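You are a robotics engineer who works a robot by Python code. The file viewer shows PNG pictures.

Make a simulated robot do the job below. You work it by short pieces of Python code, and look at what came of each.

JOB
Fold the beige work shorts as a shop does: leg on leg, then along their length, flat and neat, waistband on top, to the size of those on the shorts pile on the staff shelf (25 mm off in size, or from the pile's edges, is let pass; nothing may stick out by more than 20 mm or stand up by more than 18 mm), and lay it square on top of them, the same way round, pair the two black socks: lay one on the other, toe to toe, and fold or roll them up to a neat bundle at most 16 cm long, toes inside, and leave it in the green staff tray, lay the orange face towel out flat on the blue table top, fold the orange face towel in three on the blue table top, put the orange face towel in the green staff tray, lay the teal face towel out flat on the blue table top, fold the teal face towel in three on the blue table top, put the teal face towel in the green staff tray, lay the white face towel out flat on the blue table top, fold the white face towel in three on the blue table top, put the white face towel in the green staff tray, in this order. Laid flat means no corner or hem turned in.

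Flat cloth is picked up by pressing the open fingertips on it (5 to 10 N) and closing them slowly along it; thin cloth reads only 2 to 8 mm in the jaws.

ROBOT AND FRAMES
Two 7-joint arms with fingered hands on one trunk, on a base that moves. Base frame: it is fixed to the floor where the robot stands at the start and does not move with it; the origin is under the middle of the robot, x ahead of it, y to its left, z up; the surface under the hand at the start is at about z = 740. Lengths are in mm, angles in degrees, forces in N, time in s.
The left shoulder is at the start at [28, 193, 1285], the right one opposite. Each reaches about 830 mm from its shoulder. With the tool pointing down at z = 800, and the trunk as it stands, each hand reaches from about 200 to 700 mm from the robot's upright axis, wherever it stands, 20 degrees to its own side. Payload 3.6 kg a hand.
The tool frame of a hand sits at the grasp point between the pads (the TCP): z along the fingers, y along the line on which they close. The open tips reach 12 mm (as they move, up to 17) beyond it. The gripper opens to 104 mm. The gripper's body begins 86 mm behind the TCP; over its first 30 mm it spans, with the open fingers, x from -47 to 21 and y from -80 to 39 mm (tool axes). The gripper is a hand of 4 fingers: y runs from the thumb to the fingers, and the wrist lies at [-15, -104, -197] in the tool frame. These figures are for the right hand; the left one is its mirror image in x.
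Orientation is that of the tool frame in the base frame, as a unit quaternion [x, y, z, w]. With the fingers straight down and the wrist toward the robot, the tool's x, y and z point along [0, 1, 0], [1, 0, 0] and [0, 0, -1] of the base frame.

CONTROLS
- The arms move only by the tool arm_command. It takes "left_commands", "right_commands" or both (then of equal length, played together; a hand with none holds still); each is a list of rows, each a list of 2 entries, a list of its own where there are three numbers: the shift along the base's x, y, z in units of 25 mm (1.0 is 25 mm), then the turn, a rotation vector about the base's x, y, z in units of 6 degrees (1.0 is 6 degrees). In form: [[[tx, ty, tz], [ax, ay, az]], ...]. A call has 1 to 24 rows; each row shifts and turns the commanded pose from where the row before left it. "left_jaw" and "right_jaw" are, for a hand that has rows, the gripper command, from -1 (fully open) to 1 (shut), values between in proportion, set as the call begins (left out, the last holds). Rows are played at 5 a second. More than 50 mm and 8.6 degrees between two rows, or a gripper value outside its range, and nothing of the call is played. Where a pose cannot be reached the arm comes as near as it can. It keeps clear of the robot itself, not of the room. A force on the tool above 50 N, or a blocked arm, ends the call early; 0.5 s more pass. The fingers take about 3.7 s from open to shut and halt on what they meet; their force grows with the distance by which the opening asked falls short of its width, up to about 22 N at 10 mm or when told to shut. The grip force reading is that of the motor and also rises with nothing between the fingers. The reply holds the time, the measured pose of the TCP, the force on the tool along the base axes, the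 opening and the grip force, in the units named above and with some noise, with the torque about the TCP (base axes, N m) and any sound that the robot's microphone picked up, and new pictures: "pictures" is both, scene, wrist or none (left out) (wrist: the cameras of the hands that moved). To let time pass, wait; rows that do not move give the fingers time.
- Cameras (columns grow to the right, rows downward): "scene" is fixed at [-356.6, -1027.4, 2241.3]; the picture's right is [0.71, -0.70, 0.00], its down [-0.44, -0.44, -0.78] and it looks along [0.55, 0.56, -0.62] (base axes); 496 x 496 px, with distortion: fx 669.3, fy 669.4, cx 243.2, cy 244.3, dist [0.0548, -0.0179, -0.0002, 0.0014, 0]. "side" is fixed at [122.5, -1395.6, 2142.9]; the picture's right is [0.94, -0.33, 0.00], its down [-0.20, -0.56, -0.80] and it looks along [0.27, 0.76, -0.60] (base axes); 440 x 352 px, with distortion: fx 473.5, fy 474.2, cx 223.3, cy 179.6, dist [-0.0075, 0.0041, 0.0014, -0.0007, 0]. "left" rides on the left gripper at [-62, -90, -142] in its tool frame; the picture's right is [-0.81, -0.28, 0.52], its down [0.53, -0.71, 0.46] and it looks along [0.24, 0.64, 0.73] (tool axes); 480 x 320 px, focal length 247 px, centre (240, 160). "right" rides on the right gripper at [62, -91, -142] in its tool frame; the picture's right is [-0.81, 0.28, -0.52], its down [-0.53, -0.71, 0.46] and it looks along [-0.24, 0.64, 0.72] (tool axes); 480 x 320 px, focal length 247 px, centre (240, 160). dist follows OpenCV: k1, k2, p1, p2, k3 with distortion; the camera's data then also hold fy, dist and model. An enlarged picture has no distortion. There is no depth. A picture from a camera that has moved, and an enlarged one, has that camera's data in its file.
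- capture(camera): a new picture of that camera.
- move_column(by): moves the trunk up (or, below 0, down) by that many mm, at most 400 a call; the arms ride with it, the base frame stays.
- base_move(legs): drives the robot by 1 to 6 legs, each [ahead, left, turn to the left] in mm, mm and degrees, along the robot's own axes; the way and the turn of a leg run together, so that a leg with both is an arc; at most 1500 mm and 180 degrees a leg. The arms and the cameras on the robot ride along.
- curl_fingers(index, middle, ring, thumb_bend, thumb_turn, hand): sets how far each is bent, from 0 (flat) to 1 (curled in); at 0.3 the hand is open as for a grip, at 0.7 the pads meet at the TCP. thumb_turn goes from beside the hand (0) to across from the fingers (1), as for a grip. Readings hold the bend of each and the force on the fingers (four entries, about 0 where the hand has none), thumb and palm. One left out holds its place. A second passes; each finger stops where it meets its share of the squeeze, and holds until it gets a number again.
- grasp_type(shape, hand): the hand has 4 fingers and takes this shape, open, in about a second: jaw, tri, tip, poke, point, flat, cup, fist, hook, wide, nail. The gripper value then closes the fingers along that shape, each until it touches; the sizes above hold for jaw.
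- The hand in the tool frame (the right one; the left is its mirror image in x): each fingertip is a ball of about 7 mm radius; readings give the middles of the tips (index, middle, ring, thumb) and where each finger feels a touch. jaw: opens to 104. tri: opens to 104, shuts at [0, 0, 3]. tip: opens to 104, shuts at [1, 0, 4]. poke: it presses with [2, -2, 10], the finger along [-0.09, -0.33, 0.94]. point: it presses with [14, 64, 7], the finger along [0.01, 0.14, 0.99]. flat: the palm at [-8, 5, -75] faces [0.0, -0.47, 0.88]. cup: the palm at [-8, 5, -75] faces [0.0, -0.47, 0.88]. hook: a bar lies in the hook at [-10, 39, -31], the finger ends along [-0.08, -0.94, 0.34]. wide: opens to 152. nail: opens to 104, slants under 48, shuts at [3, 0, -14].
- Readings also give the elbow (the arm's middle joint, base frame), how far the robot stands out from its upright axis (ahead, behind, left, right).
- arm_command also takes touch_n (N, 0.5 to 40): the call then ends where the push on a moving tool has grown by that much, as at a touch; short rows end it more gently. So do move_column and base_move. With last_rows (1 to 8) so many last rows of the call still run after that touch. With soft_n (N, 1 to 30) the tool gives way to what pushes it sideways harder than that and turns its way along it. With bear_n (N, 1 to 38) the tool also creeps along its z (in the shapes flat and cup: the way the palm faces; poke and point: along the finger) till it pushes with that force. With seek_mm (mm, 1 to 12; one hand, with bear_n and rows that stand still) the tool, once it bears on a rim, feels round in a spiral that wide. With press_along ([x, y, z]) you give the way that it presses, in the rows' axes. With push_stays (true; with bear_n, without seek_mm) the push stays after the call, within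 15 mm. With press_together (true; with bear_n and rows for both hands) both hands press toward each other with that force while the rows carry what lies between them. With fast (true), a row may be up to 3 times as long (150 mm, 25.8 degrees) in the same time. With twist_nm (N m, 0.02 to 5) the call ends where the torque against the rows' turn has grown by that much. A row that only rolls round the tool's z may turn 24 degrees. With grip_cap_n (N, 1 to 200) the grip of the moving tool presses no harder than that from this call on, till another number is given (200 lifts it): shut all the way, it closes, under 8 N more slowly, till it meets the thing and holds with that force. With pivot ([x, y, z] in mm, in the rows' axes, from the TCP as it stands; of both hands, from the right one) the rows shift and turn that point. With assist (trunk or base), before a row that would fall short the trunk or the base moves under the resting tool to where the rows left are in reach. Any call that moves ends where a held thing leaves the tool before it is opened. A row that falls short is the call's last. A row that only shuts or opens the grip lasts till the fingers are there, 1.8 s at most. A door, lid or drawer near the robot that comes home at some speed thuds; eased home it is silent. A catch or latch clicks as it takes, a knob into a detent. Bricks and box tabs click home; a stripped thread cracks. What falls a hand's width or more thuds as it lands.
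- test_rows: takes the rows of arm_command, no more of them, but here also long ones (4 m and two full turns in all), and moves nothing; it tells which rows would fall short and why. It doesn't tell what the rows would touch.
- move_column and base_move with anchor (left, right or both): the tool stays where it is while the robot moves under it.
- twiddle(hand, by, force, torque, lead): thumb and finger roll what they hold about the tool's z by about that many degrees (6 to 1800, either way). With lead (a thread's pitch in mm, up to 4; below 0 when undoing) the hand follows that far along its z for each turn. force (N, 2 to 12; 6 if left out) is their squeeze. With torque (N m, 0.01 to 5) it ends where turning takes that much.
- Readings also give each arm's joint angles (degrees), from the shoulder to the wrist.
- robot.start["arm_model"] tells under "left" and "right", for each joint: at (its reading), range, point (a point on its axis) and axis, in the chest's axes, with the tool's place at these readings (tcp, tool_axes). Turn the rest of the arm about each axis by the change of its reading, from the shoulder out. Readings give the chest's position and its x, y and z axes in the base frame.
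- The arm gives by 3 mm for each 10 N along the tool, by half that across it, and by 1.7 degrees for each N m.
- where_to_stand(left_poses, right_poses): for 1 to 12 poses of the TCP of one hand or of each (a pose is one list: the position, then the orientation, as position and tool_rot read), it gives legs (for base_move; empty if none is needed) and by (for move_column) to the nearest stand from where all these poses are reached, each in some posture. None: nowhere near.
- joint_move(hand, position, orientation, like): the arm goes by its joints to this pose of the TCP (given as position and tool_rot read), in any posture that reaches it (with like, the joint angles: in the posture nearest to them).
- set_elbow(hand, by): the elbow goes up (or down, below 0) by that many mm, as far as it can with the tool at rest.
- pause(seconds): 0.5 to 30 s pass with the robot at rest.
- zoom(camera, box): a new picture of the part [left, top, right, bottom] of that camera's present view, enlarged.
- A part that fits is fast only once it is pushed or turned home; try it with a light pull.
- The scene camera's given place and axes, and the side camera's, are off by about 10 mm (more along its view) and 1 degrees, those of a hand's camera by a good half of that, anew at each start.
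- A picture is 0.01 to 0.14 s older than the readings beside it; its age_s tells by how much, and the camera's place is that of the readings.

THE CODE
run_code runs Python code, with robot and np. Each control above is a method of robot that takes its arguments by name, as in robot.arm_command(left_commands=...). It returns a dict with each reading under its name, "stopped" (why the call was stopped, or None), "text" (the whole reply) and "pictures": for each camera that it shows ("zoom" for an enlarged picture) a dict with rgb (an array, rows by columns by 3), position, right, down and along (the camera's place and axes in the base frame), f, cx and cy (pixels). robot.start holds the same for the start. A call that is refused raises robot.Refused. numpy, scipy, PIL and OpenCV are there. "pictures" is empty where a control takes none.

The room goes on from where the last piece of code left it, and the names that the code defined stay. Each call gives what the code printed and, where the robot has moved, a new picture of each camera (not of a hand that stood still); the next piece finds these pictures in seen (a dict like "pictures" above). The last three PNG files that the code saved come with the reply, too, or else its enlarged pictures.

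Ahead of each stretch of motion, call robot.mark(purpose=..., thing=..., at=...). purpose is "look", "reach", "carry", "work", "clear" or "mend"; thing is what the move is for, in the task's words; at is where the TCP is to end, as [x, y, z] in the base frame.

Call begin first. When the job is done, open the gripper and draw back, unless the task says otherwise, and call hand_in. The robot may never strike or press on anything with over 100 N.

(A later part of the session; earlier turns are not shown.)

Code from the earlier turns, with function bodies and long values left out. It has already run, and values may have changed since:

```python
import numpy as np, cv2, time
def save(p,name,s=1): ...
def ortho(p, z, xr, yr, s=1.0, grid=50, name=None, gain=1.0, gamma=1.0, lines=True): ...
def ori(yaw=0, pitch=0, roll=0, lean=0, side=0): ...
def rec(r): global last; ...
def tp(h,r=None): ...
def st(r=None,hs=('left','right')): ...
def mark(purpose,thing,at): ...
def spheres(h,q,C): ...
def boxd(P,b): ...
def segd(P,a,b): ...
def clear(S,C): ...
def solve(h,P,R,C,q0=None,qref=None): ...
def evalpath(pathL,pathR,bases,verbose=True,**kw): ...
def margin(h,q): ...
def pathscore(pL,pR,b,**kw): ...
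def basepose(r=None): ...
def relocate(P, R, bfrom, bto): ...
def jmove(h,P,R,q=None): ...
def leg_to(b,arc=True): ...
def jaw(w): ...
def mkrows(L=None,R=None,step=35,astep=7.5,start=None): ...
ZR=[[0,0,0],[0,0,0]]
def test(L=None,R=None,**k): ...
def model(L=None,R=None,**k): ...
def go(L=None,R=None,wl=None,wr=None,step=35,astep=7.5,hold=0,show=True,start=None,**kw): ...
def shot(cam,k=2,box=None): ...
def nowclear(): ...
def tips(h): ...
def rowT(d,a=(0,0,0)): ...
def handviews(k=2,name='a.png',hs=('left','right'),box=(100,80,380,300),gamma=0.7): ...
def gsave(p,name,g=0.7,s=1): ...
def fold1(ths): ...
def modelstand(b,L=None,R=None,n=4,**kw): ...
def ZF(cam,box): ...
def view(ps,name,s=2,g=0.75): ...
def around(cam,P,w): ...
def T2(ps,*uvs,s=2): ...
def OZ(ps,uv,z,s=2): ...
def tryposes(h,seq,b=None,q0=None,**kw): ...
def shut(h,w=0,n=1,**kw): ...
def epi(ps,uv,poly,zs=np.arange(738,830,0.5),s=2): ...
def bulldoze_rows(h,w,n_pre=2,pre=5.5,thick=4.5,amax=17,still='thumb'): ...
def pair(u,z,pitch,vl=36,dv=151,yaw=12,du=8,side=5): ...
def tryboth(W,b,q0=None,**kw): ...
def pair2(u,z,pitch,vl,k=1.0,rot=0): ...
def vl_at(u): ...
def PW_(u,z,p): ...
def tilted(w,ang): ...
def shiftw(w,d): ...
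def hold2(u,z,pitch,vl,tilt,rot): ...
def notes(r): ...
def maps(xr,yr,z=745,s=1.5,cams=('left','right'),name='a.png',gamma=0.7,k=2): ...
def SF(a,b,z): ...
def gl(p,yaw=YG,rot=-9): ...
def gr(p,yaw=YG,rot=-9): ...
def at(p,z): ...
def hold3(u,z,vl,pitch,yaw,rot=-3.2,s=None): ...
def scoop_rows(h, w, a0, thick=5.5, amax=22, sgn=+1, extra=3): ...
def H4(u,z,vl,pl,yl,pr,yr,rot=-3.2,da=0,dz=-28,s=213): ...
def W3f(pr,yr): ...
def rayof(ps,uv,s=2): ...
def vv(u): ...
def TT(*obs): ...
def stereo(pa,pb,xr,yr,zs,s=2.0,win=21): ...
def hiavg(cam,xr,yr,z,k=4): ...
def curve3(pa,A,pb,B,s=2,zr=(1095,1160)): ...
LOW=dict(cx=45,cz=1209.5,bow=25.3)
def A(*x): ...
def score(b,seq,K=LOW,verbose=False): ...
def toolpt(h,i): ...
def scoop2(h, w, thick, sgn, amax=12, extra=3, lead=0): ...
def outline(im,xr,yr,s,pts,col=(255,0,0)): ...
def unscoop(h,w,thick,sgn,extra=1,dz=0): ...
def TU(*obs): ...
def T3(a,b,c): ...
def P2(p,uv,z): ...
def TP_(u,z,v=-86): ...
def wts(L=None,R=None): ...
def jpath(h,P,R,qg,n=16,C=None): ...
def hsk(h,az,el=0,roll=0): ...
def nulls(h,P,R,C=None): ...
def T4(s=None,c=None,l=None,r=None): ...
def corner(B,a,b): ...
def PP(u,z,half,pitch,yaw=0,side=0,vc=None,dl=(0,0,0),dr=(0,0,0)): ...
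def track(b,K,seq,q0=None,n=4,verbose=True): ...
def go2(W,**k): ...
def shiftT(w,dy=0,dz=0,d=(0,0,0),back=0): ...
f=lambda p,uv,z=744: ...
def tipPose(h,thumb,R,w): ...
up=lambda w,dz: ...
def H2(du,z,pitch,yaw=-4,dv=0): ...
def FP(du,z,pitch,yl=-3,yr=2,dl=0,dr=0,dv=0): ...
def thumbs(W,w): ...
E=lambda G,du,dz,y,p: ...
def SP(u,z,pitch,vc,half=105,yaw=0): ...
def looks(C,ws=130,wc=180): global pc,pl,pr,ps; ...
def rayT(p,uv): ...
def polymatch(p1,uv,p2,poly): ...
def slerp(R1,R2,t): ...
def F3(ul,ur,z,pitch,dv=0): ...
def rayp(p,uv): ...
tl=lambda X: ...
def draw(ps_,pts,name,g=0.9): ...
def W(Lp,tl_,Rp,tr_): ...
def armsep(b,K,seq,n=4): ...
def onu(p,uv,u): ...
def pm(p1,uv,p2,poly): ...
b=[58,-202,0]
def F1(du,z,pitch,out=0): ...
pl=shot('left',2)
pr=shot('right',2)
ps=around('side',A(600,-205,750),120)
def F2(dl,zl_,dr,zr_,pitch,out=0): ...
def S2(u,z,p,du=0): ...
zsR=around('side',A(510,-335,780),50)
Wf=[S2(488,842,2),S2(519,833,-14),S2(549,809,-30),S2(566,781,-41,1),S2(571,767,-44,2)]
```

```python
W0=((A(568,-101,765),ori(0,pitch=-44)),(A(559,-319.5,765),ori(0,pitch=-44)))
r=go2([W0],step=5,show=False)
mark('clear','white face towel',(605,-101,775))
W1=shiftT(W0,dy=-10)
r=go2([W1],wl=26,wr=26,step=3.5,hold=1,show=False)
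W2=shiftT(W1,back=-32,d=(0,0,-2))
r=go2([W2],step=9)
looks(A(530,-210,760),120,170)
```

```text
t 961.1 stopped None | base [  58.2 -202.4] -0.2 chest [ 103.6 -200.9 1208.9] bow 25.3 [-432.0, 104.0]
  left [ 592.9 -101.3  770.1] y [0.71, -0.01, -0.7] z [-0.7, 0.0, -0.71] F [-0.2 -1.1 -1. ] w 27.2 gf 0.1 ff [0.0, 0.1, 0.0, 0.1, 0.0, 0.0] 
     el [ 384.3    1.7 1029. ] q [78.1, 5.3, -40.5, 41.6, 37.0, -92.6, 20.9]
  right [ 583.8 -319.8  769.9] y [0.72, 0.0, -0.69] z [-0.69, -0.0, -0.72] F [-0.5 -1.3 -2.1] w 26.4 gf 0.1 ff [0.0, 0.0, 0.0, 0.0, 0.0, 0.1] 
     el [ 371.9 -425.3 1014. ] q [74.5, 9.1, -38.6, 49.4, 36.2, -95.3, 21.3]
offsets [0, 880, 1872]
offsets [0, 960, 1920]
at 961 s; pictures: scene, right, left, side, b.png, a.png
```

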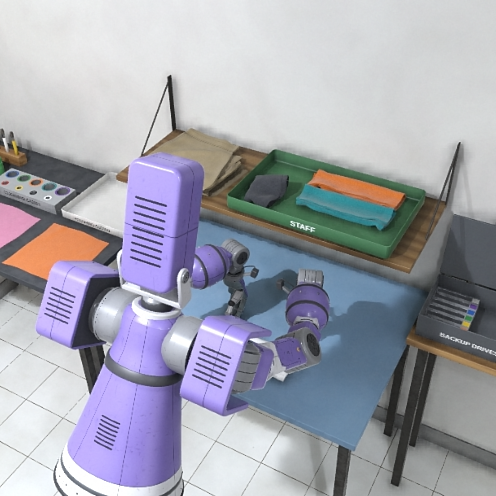

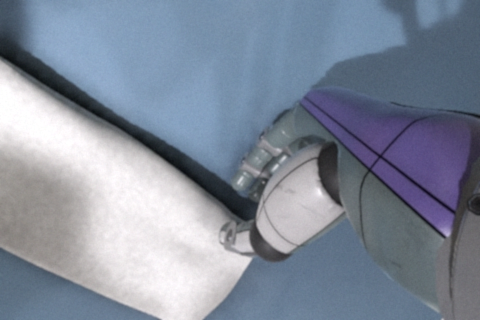

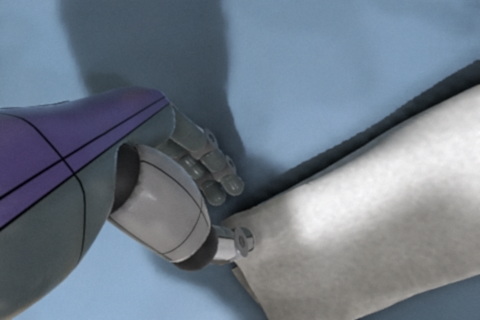

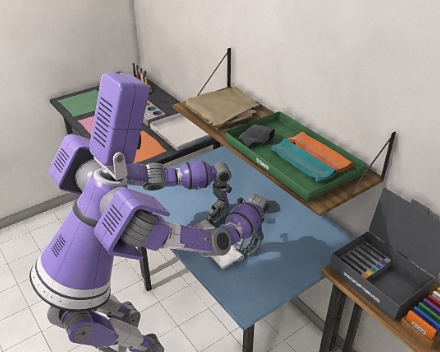

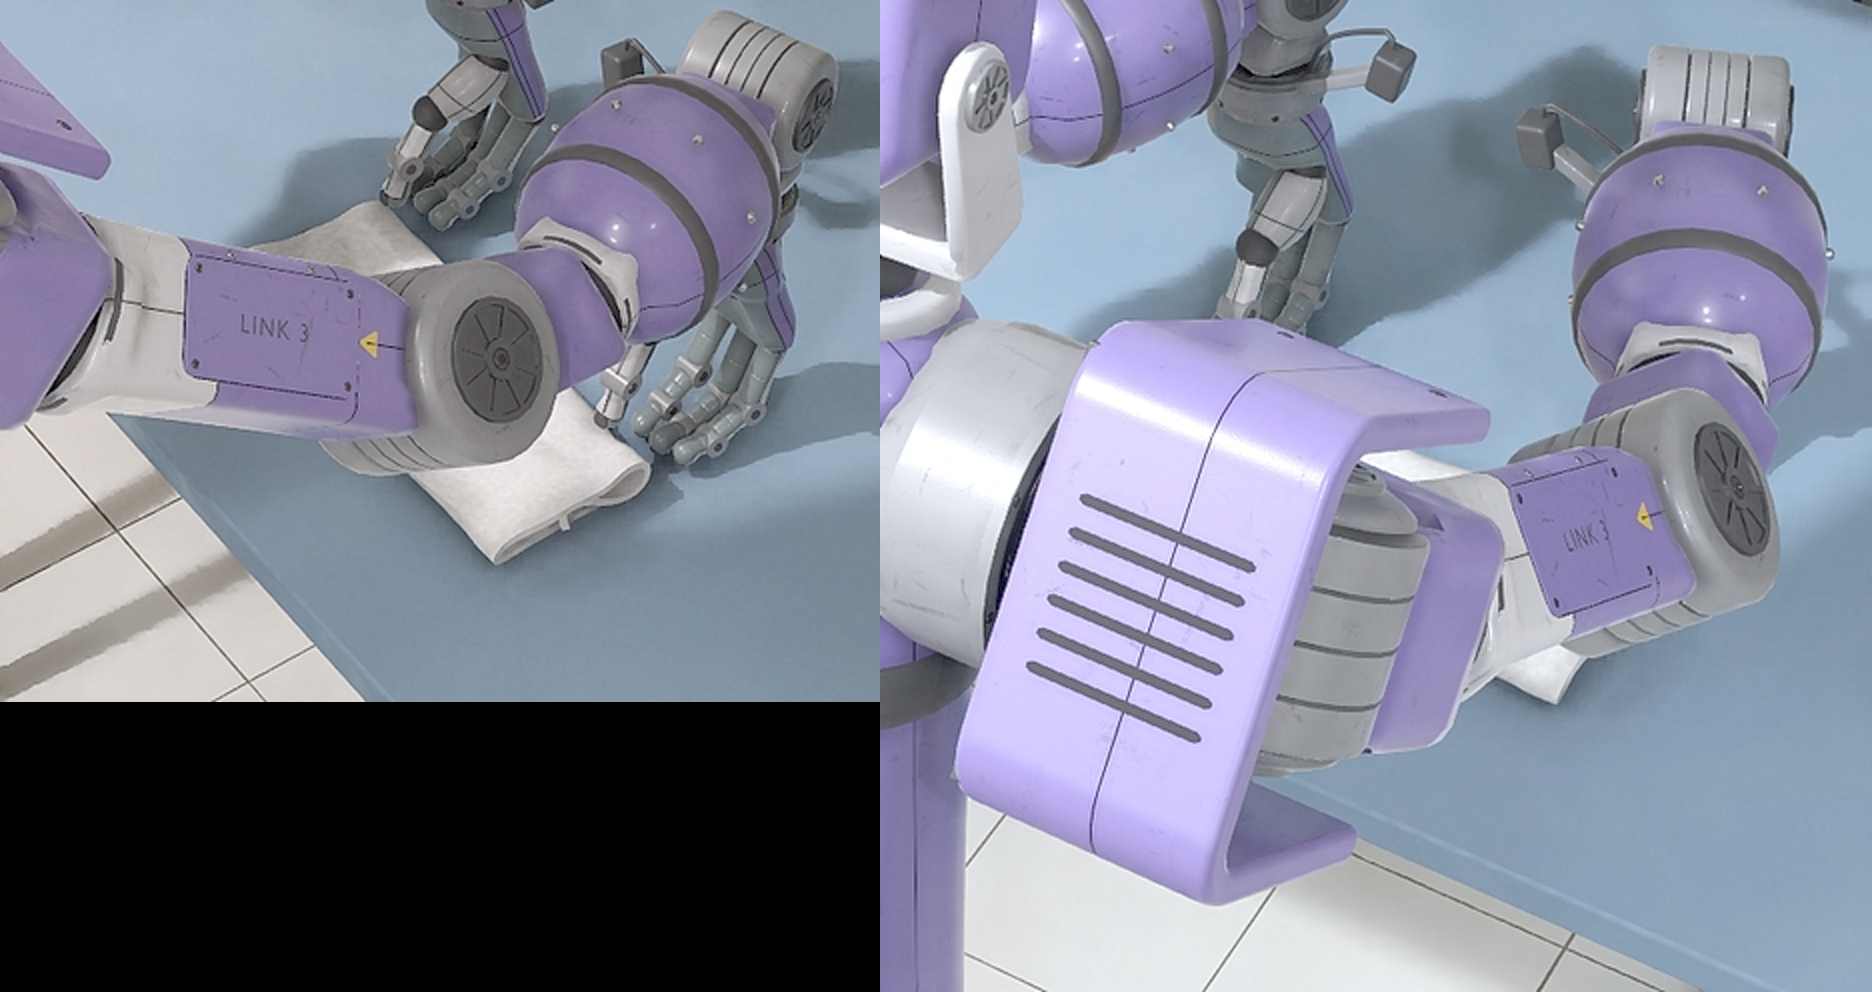

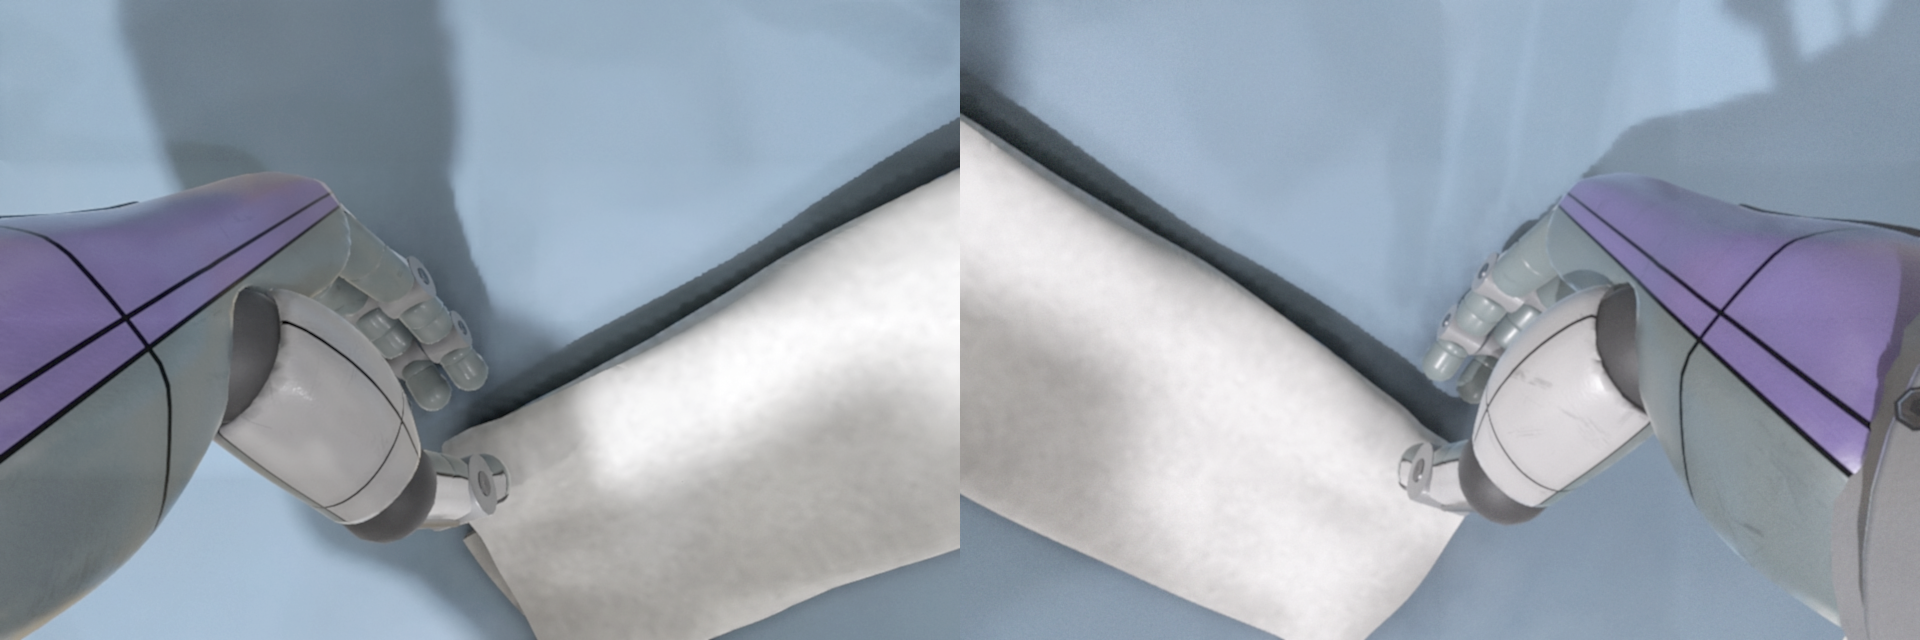

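```python
print('crease2',[f(pl,uv,750).tolist()[:2] for uv in [(720,635),(830,585),(950,550)]],[f(pr,uv,750).tolist()[:2] for uv in [(320,635),(160,565),(10,498)]],P2(ps,(497,565),745))
print('crease1',[f(pl,uv,755).tolist()[:2] for uv in [(447,440),(600,366),(780,258),(950,174)]],[f(pr,uv,755).tolist()[:2] for uv in [(480,437),(300,305),(150,205),(10,122)]],P2(ps,(648,470),757))
mark('reach','white face towel',(480,-105,795))
Wm=[SP(590,800,-34,-210,half=108),SP(540,815,-10,-210,half=106),SP(480,800,13,-210,half=106)]
r=go2(Wm,wl=35,wr=35,step=[16,22,22],astep=6.5)
r=rec(robot.pause(seconds=1.5))
looks(A(520,-210,760),120,170)
save(np.hstack([ortho(ps,753,(430,620),(-390,-30),2,50),ortho(pl,753,(430,620),(-260,-30),2,50),ortho(pr,753,(430,620),(-390,-190),2,50)]),'c.png')
```

```text
crease2 [[468.9, -128.9], [470.8, -173.0], [466.0, -212.6]] [[463.2, -321.6], [463.3, -253.8], [463.8, -199.3]] [ 468. -345.  745.]
crease1 [[589.5, -82.7], [584.3, -147.6], [585.1, -215.1], [581.1, -266.1]] [[568.4, -327.8], [575.8, -244.3], [578.1, -188.7], [577.3, -145.4]] [ 569. -348.  757.]
t 963.6 stopped None | base [  58.2 -202.5] -0.2 chest [ 104.2 -200.9 1208.6] bow 25.4 [-432.0, 104.0]
  left [ 479.8 -103.7  799.7] y [0.97, 0.0, 0.23] z [0.23, -0.0, -0.97] F [ 0.2  0.1 -0.2] w 34.6 gf 0.0 ff [0.1, 0.0, 0.1, 0.1, 0.0, 0.0] 
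     el [172.4 150.1 935. ] q [32.1, 34.5, -49.4, 126.3, -15.5, -75.0, 60.7]
  right [ 480.8 -315.7  799.8] y [0.97, -0.0, 0.23] z [0.23, 0.01, -0.97] F [0.9 0.1 0.2] w 33.2 gf 0.1 ff [0.0, 0.1, 0.2, 0.0, 0.0, 0.0] 
     el [ 157.6 -558.5  936. ] q [28.4, 35.6, -43.8, 127.1, -13.2, -72.0, 57.4]
offsets [0, 880, 1872]
offsets [0, 960, 1920]
at 965 s; pictures: scene, right, left, side, b.png, a.png, c.png
```

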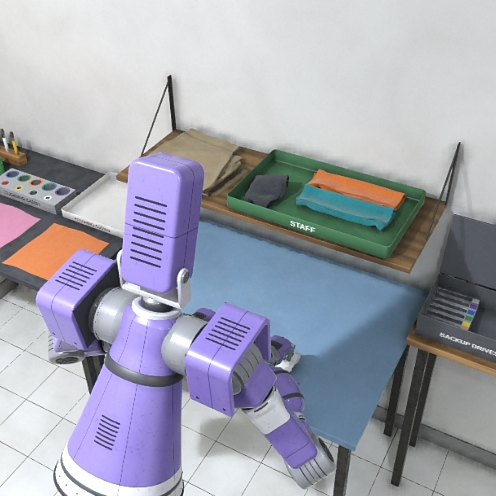

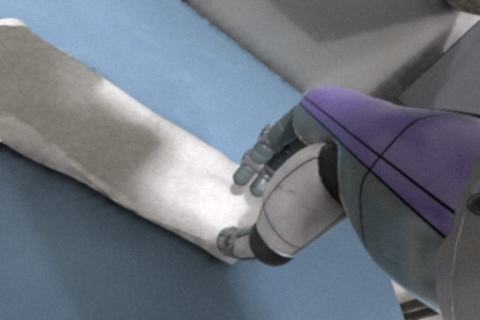

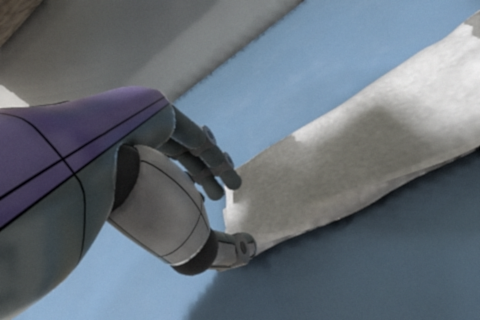

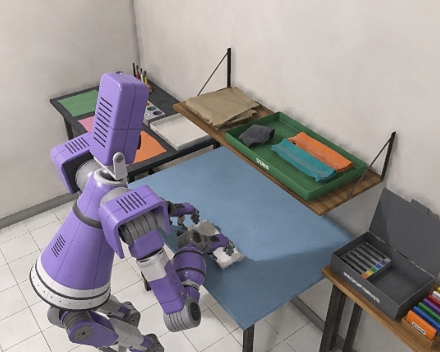

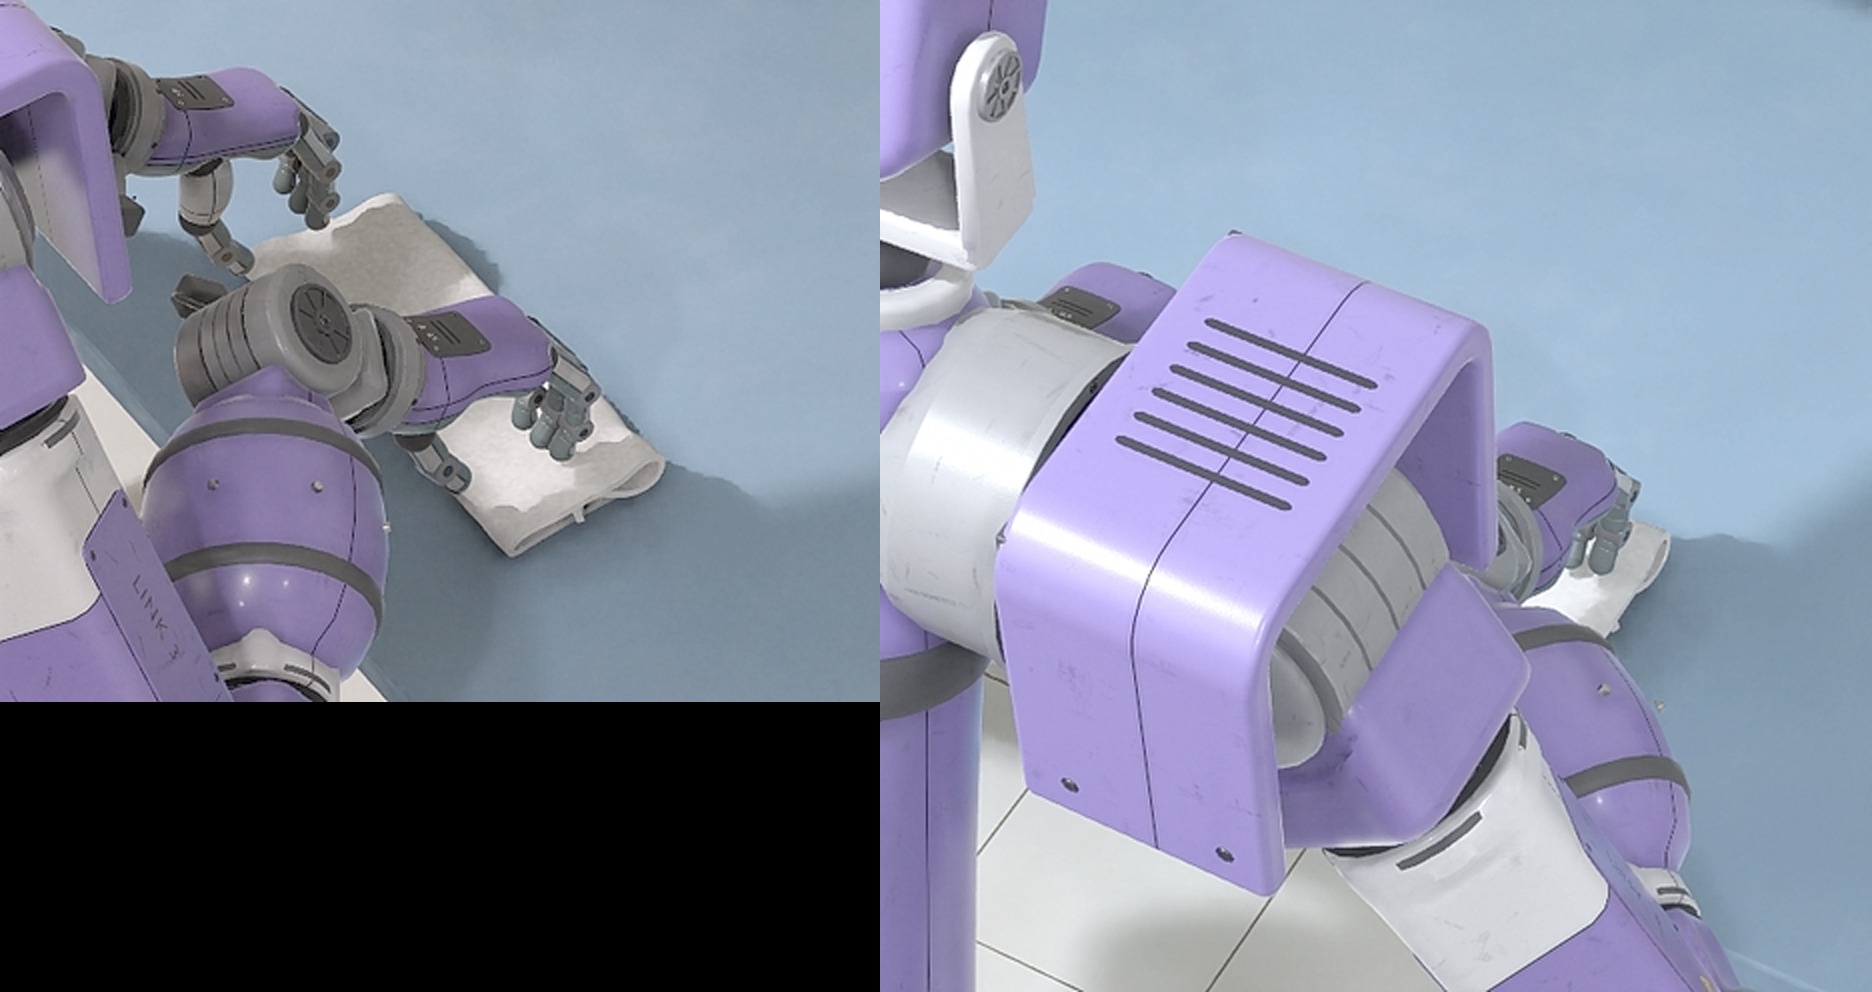

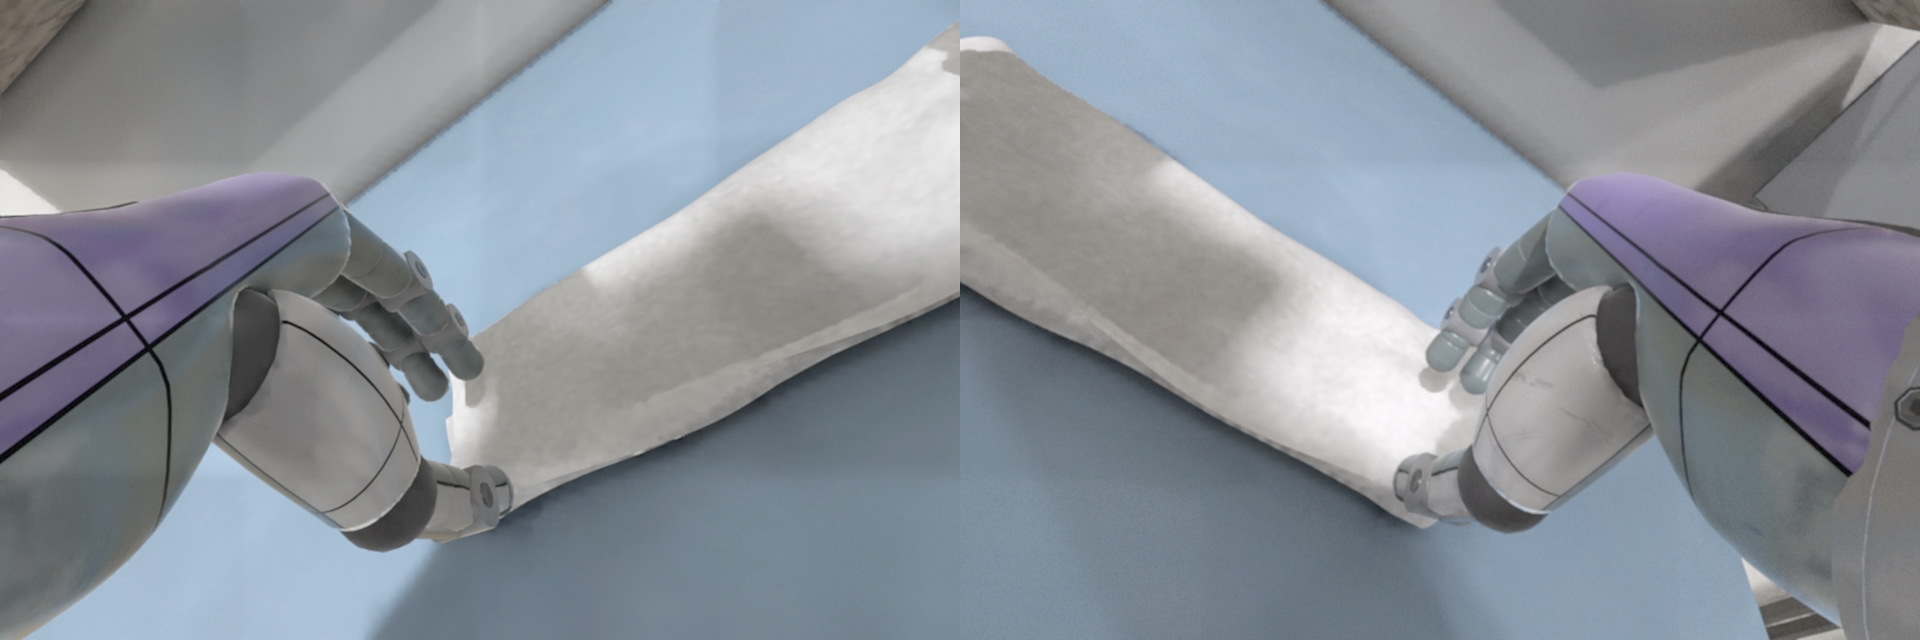

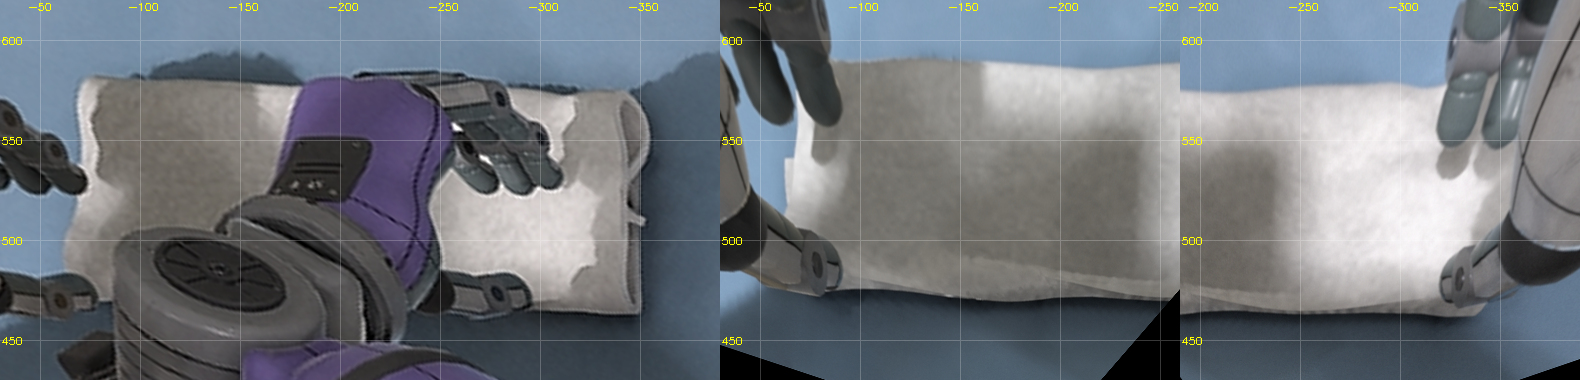

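```python
zsR=around('side',A(525,-347,750),30); zcR=around('scene',A(540,-347,750),40); view([zsR,zcR],'b.png',2,1.0)
print(f(pl,(447,418),744), P2(ps,(392,196),760),P2(ps,(662,462),757))
```

```text
offsets [0, 880, 1872]
[550.6 -57.7 744. ] [574. -82. 760.] [ 569. -347.  757.]
at 965 s; pictures: b.png
```

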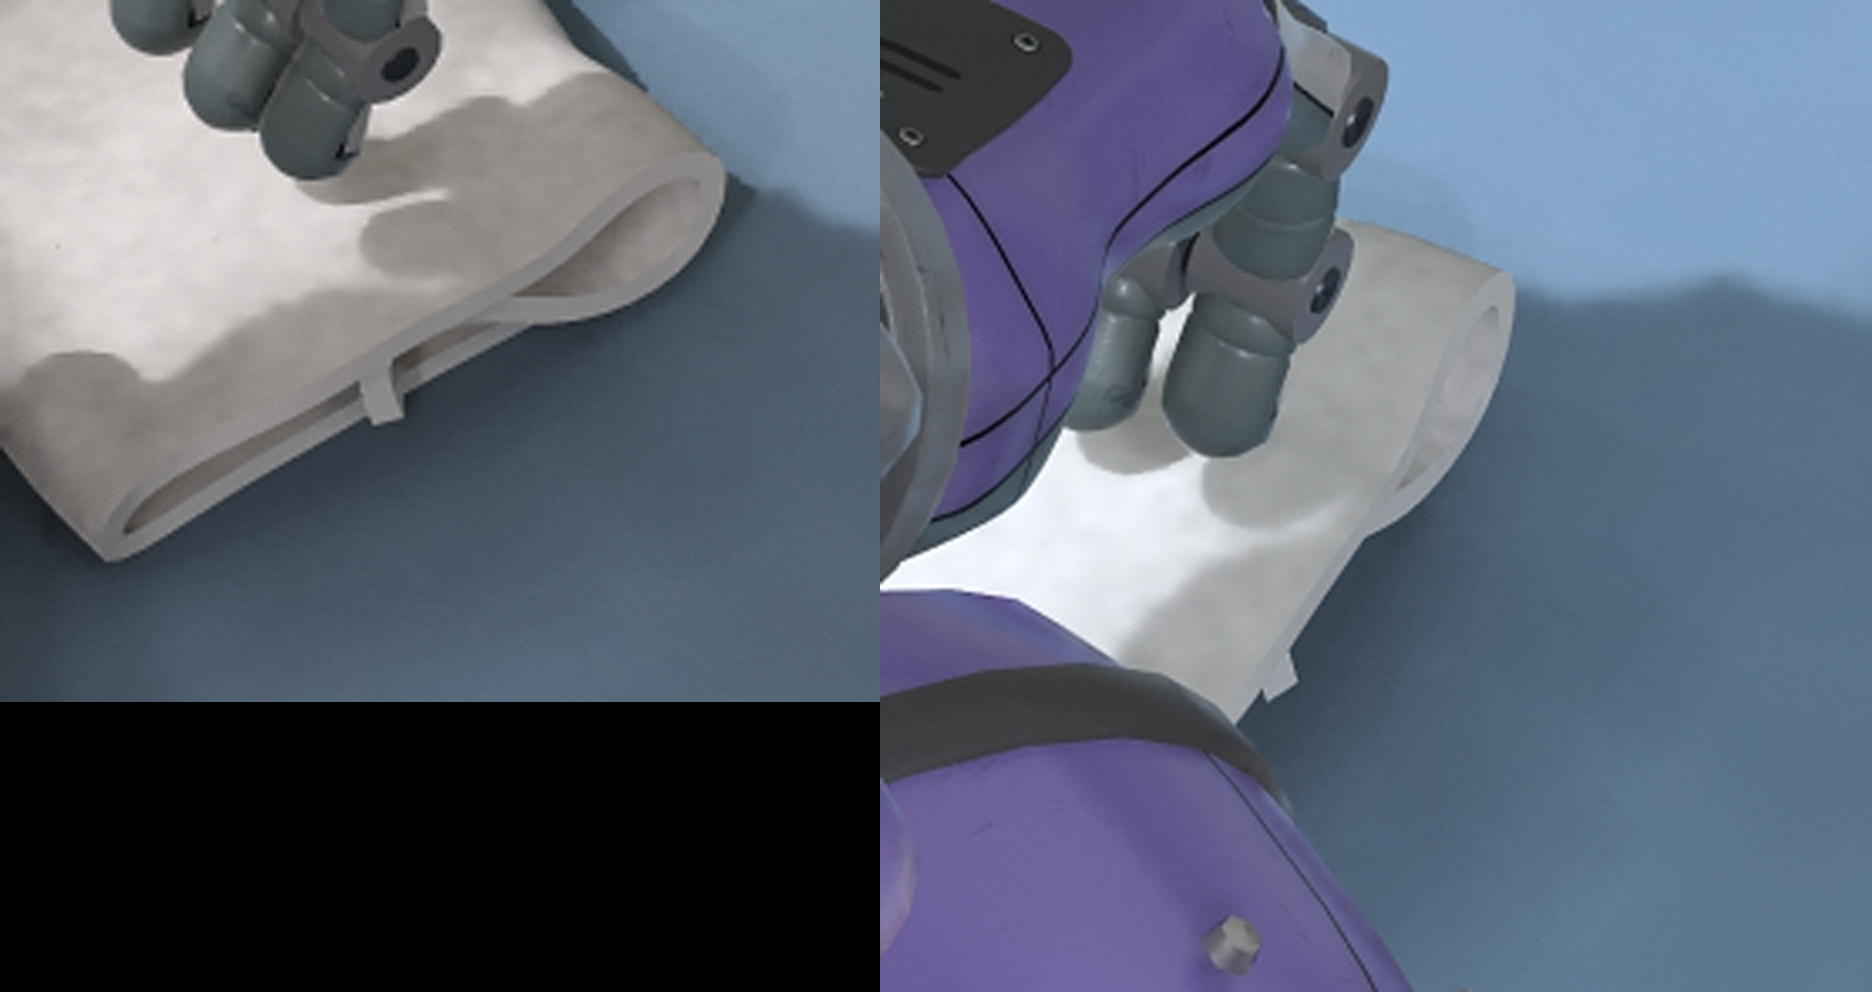

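```python
print('loop',TT((zsR,(718,162)),(zcR,(630,275))),'corner',TT((zsR,(388,420)),(zcR,(402,692))),'crease2',P2(zsR,(105,555),745),P2(zsR,(105,555),748),'C edge',P2(zsR,(525,324),743),'loop bottom',TT((zsR,(560,322)),(zcR,(492,533))))
```

```text
loop (array([ 568.5, -349.1,  762.9]), array([0.3, 0.3])) corner (array([ 513.4, -346.5,  744.5]), array([0.6, 0.6])) crease2 [ 468. -343.  745.] [ 467. -345.  748.] C edge [ 541. -342.  743.] loop bottom (array([ 546. , -342.7,  738.4]), array([1.5, 1.5]))
at 965 s; pictures: none, as the robot has not moved
```

```python
R3=ori(0,pitch=-9.5)
GL=tipPose('left',(550,-102,757),R3,30); GR=tipPose('right',(545,-318,757),R3,30)
mark('mend','white face towel',GL[0])
r=go2([SP(535,800,0,-210,half=107),(up(GL,26),up(GR,26)),(up(GL,3),up(GR,3))],wl=30,wr=30,step=[22,16,7],astep=5,show=False)
r=rec(robot.arm_command(left_commands=[ZR]*5,right_commands=[ZR]*5,bear_n=4)); st()
print(np.round(tips('left'),1),np.round(tips('right'),1))
zl=around('left',tp('left')[0],200); zr=around('right',tp('right')[0],200); view([zl,zr],'a.png',2,0.8)
view([around('side',tp('right')[0]+A(-10,-15,0),40),around('side',tp('left')[0],45)],'b.png',2,0.8)
```

```text
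t 968.8 stopped None | base [  58.2 -202.4] -0.2 chest [ 103.1 -200.8 1209.3] bow 25.3 [-432.0, 104.0]
  left [ 572.3 -102.4  755. ] y [0.99, -0.0, -0.17] z [-0.17, -0.01, -0.99] F [-0.9 -0.3  2.3] w 30.0 gf 4.5 ff [0.0, 0.1, 0.0, 0.1, 0.0, 0.0] 
     el [277.2  96.1 950. ] q [53.1, 23.3, -44.5, 93.6, 17.3, -77.3, 43.1]
  right [ 566.8 -318.1  755.2] y [0.99, -0.0, -0.17] z [-0.17, -0.0, -0.99] F [ 0.4 -0.7  3.8] w 31.0 gf 0.1 ff [1.9, 0.0, 0.1, 0.1, 0.0, 0.0] 
     el [ 264.1 -504.3  944. ] q [50.0, 24.2, -40.4, 95.7, 16.6, -78.0, 40.1]
[[ 590.3 -108.7  747.4]
 [ 592.8  -91.   747.3]
 [ 590.   -76.2  751.5]
 [ 551.7 -102.6  757.1]] [[ 587.3 -311.9  746.9]
 [ 588.  -329.4  747.5]
 [ 589.8 -346.3  751.6]
 [ 543.2 -318.1  755.5]]
offsets [0, 960, 1920]
offsets [0, 880, 1760]
at 969 s; pictures: scene, right, left, side, a.png, b.png
```

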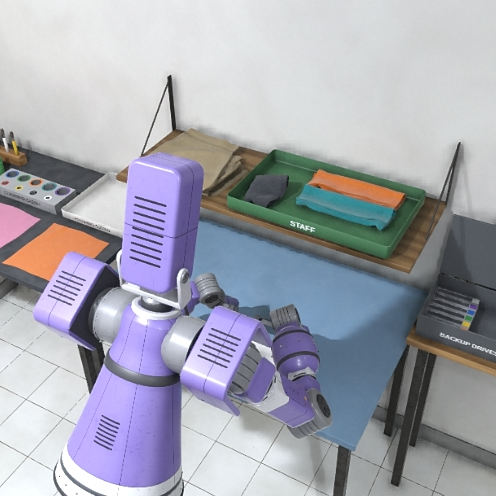

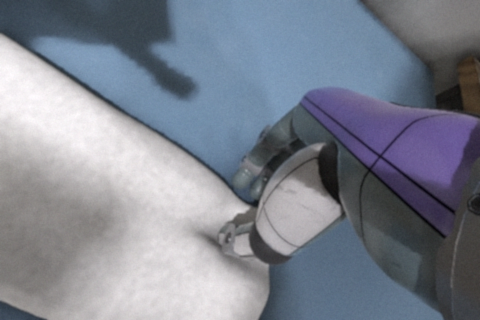

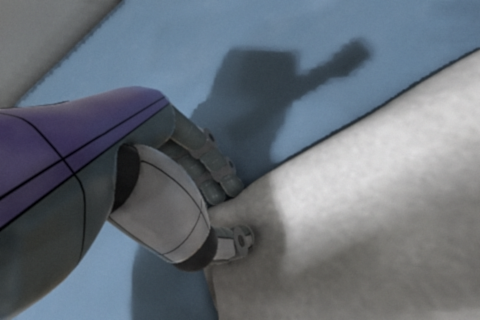

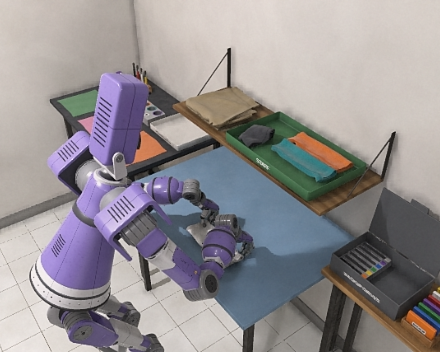

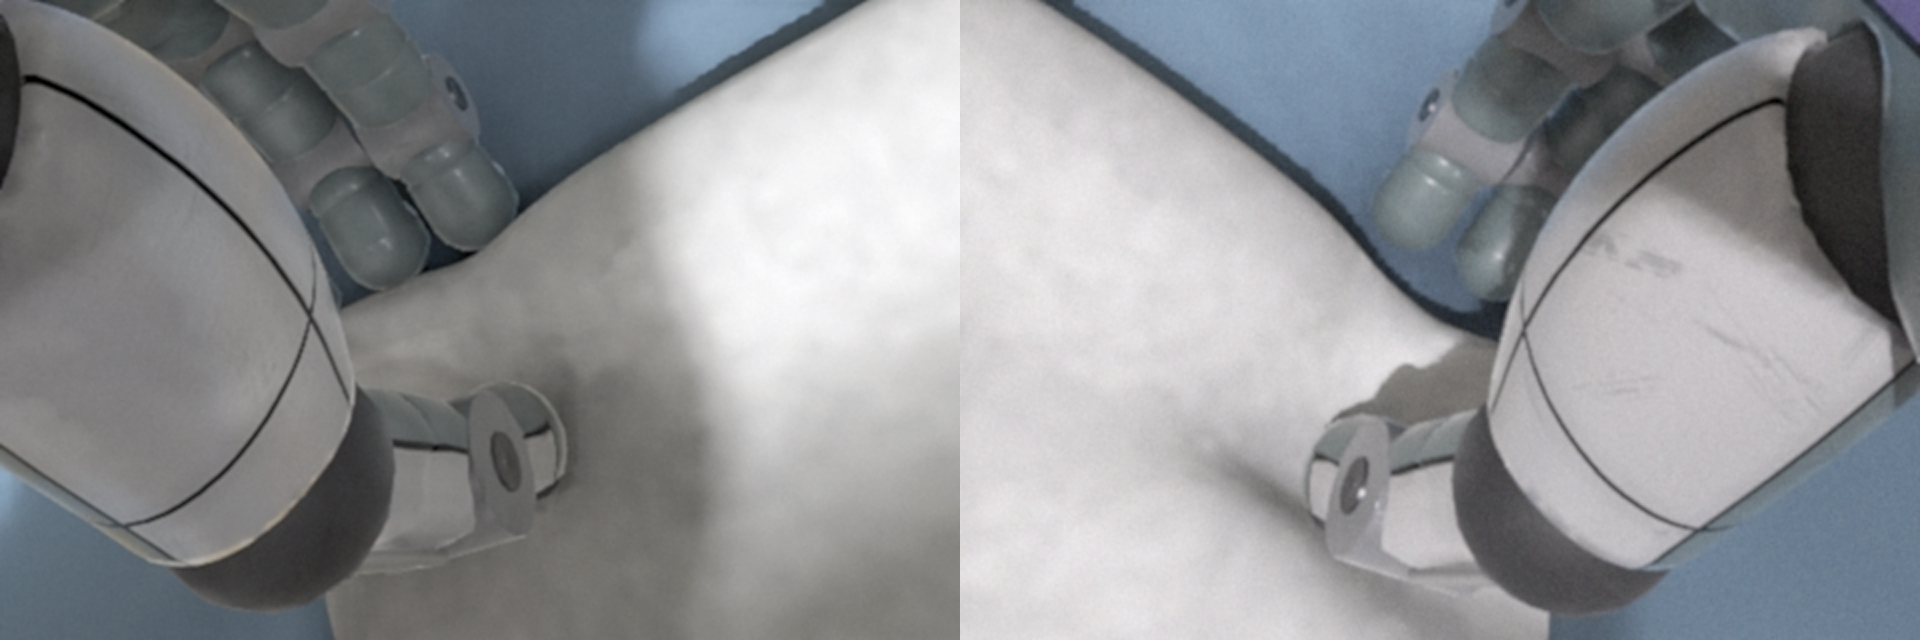

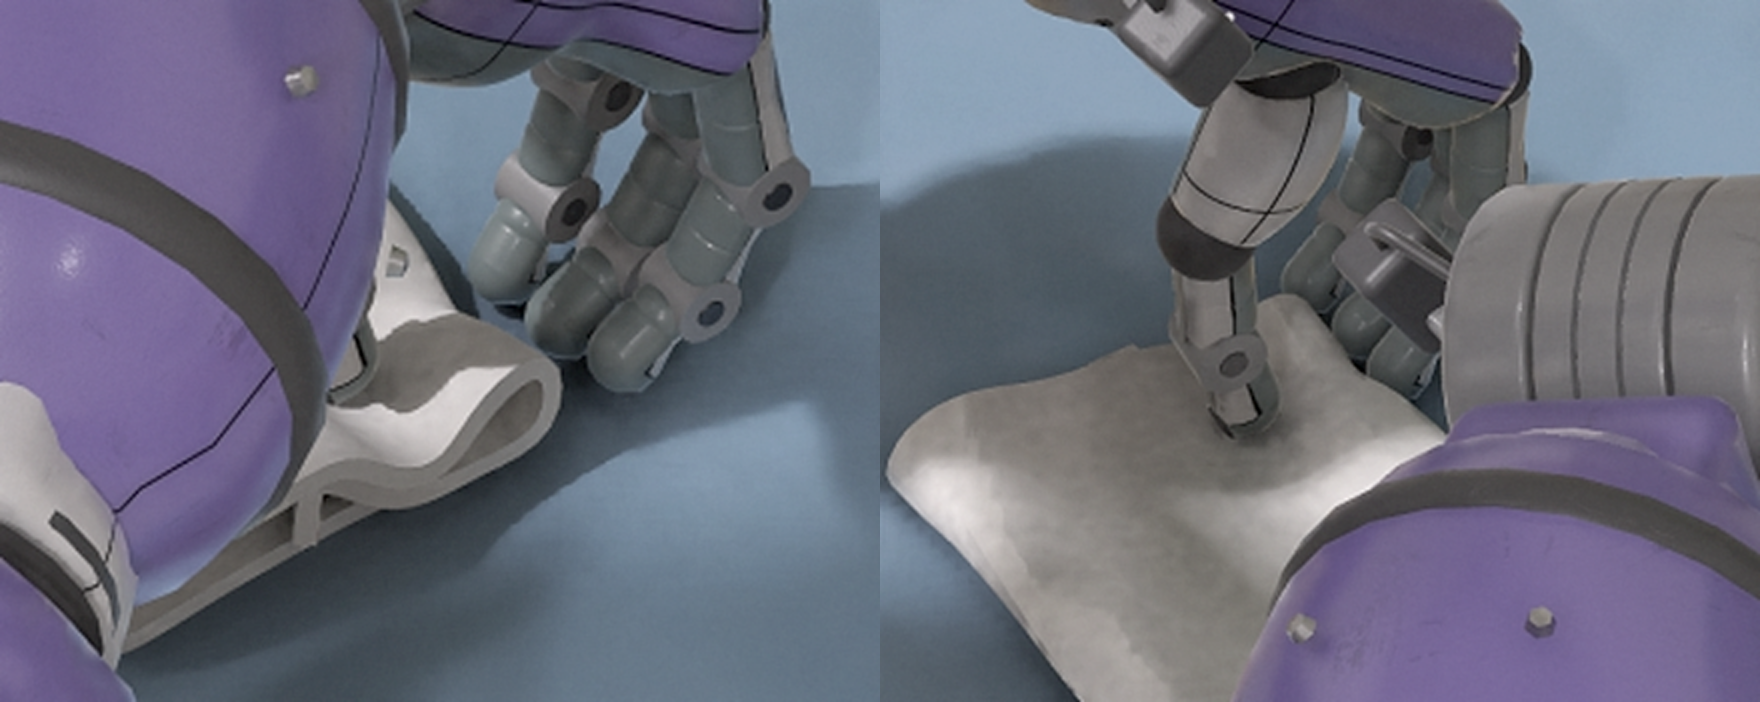

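```python
r=rec(robot.arm_command(left_commands=scoop2('left',30,8,-1,amax=26),right_commands=scoop2('right',30,8,-1,amax=26),left_jaw=1,right_jaw=1,bear_n=4))
pL,pR=tp('left')[0],tp('right')[0]; print(pL,pR)
Rm=ori(0,pitch=-32)
r=go2([((pL+A(0,0,14),Rm),(pR+A(0,0,14),Rm)),((pL+A(-8,0,38),Rm),(pR+A(-8,0,38),Rm))],step=[7,11])
zl=around('left',tp('left')[0]+A(-20,0,-20),260); zr=around('right',tp('right')[0]+A(-20,0,-20),260); view([zl,zr],'a.png',2,0.8)
view([around('side',tp('right')[0]+A(-20,-15,-20),45),around('side',tp('left')[0]+A(-20,0,-20),45)],'b.png',2,0.8)
```

```text
[ 557.3 -102.3  755.1] [ 550.8 -317.5  753.6]
t 972.9 stopped None | base [  58.2 -202.4] -0.2 chest [ 103.6 -200.9 1209.2] bow 25.3 [-432.0, 104.0]
  left [ 548.6 -101.6  790.3] y [0.84, 0.0, -0.54] z [-0.54, 0.0, -0.84] F [-0.4 -1.1 -1.4] w 4.6 gf 21.8 ff [0.0, 0.0, 0.1, 0.0, 0.0, 0.0] 
     el [325.6  69.8 976. ] q [63.3, 18.0, -41.2, 83.0, 34.0, -98.3, 36.1]
  right [ 541.9 -317.8  789.1] y [0.85, 0.0, -0.53] z [-0.53, -0.01, -0.85] F [-0.5 -1.  -1.6] w 0.0 gf 21.8 ff [0.1, 0.0, 0.1, 0.0, 0.1, 0.1] 
     el [ 313.5 -479.6  968. ] q [60.5, 19.2, -37.8, 85.6, 32.6, -99.5, 33.6]
offsets [0, 960, 1920]
offsets [0, 880, 1760]
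at 973 s; pictures: scene, right, left, side, a.png, b.png
```

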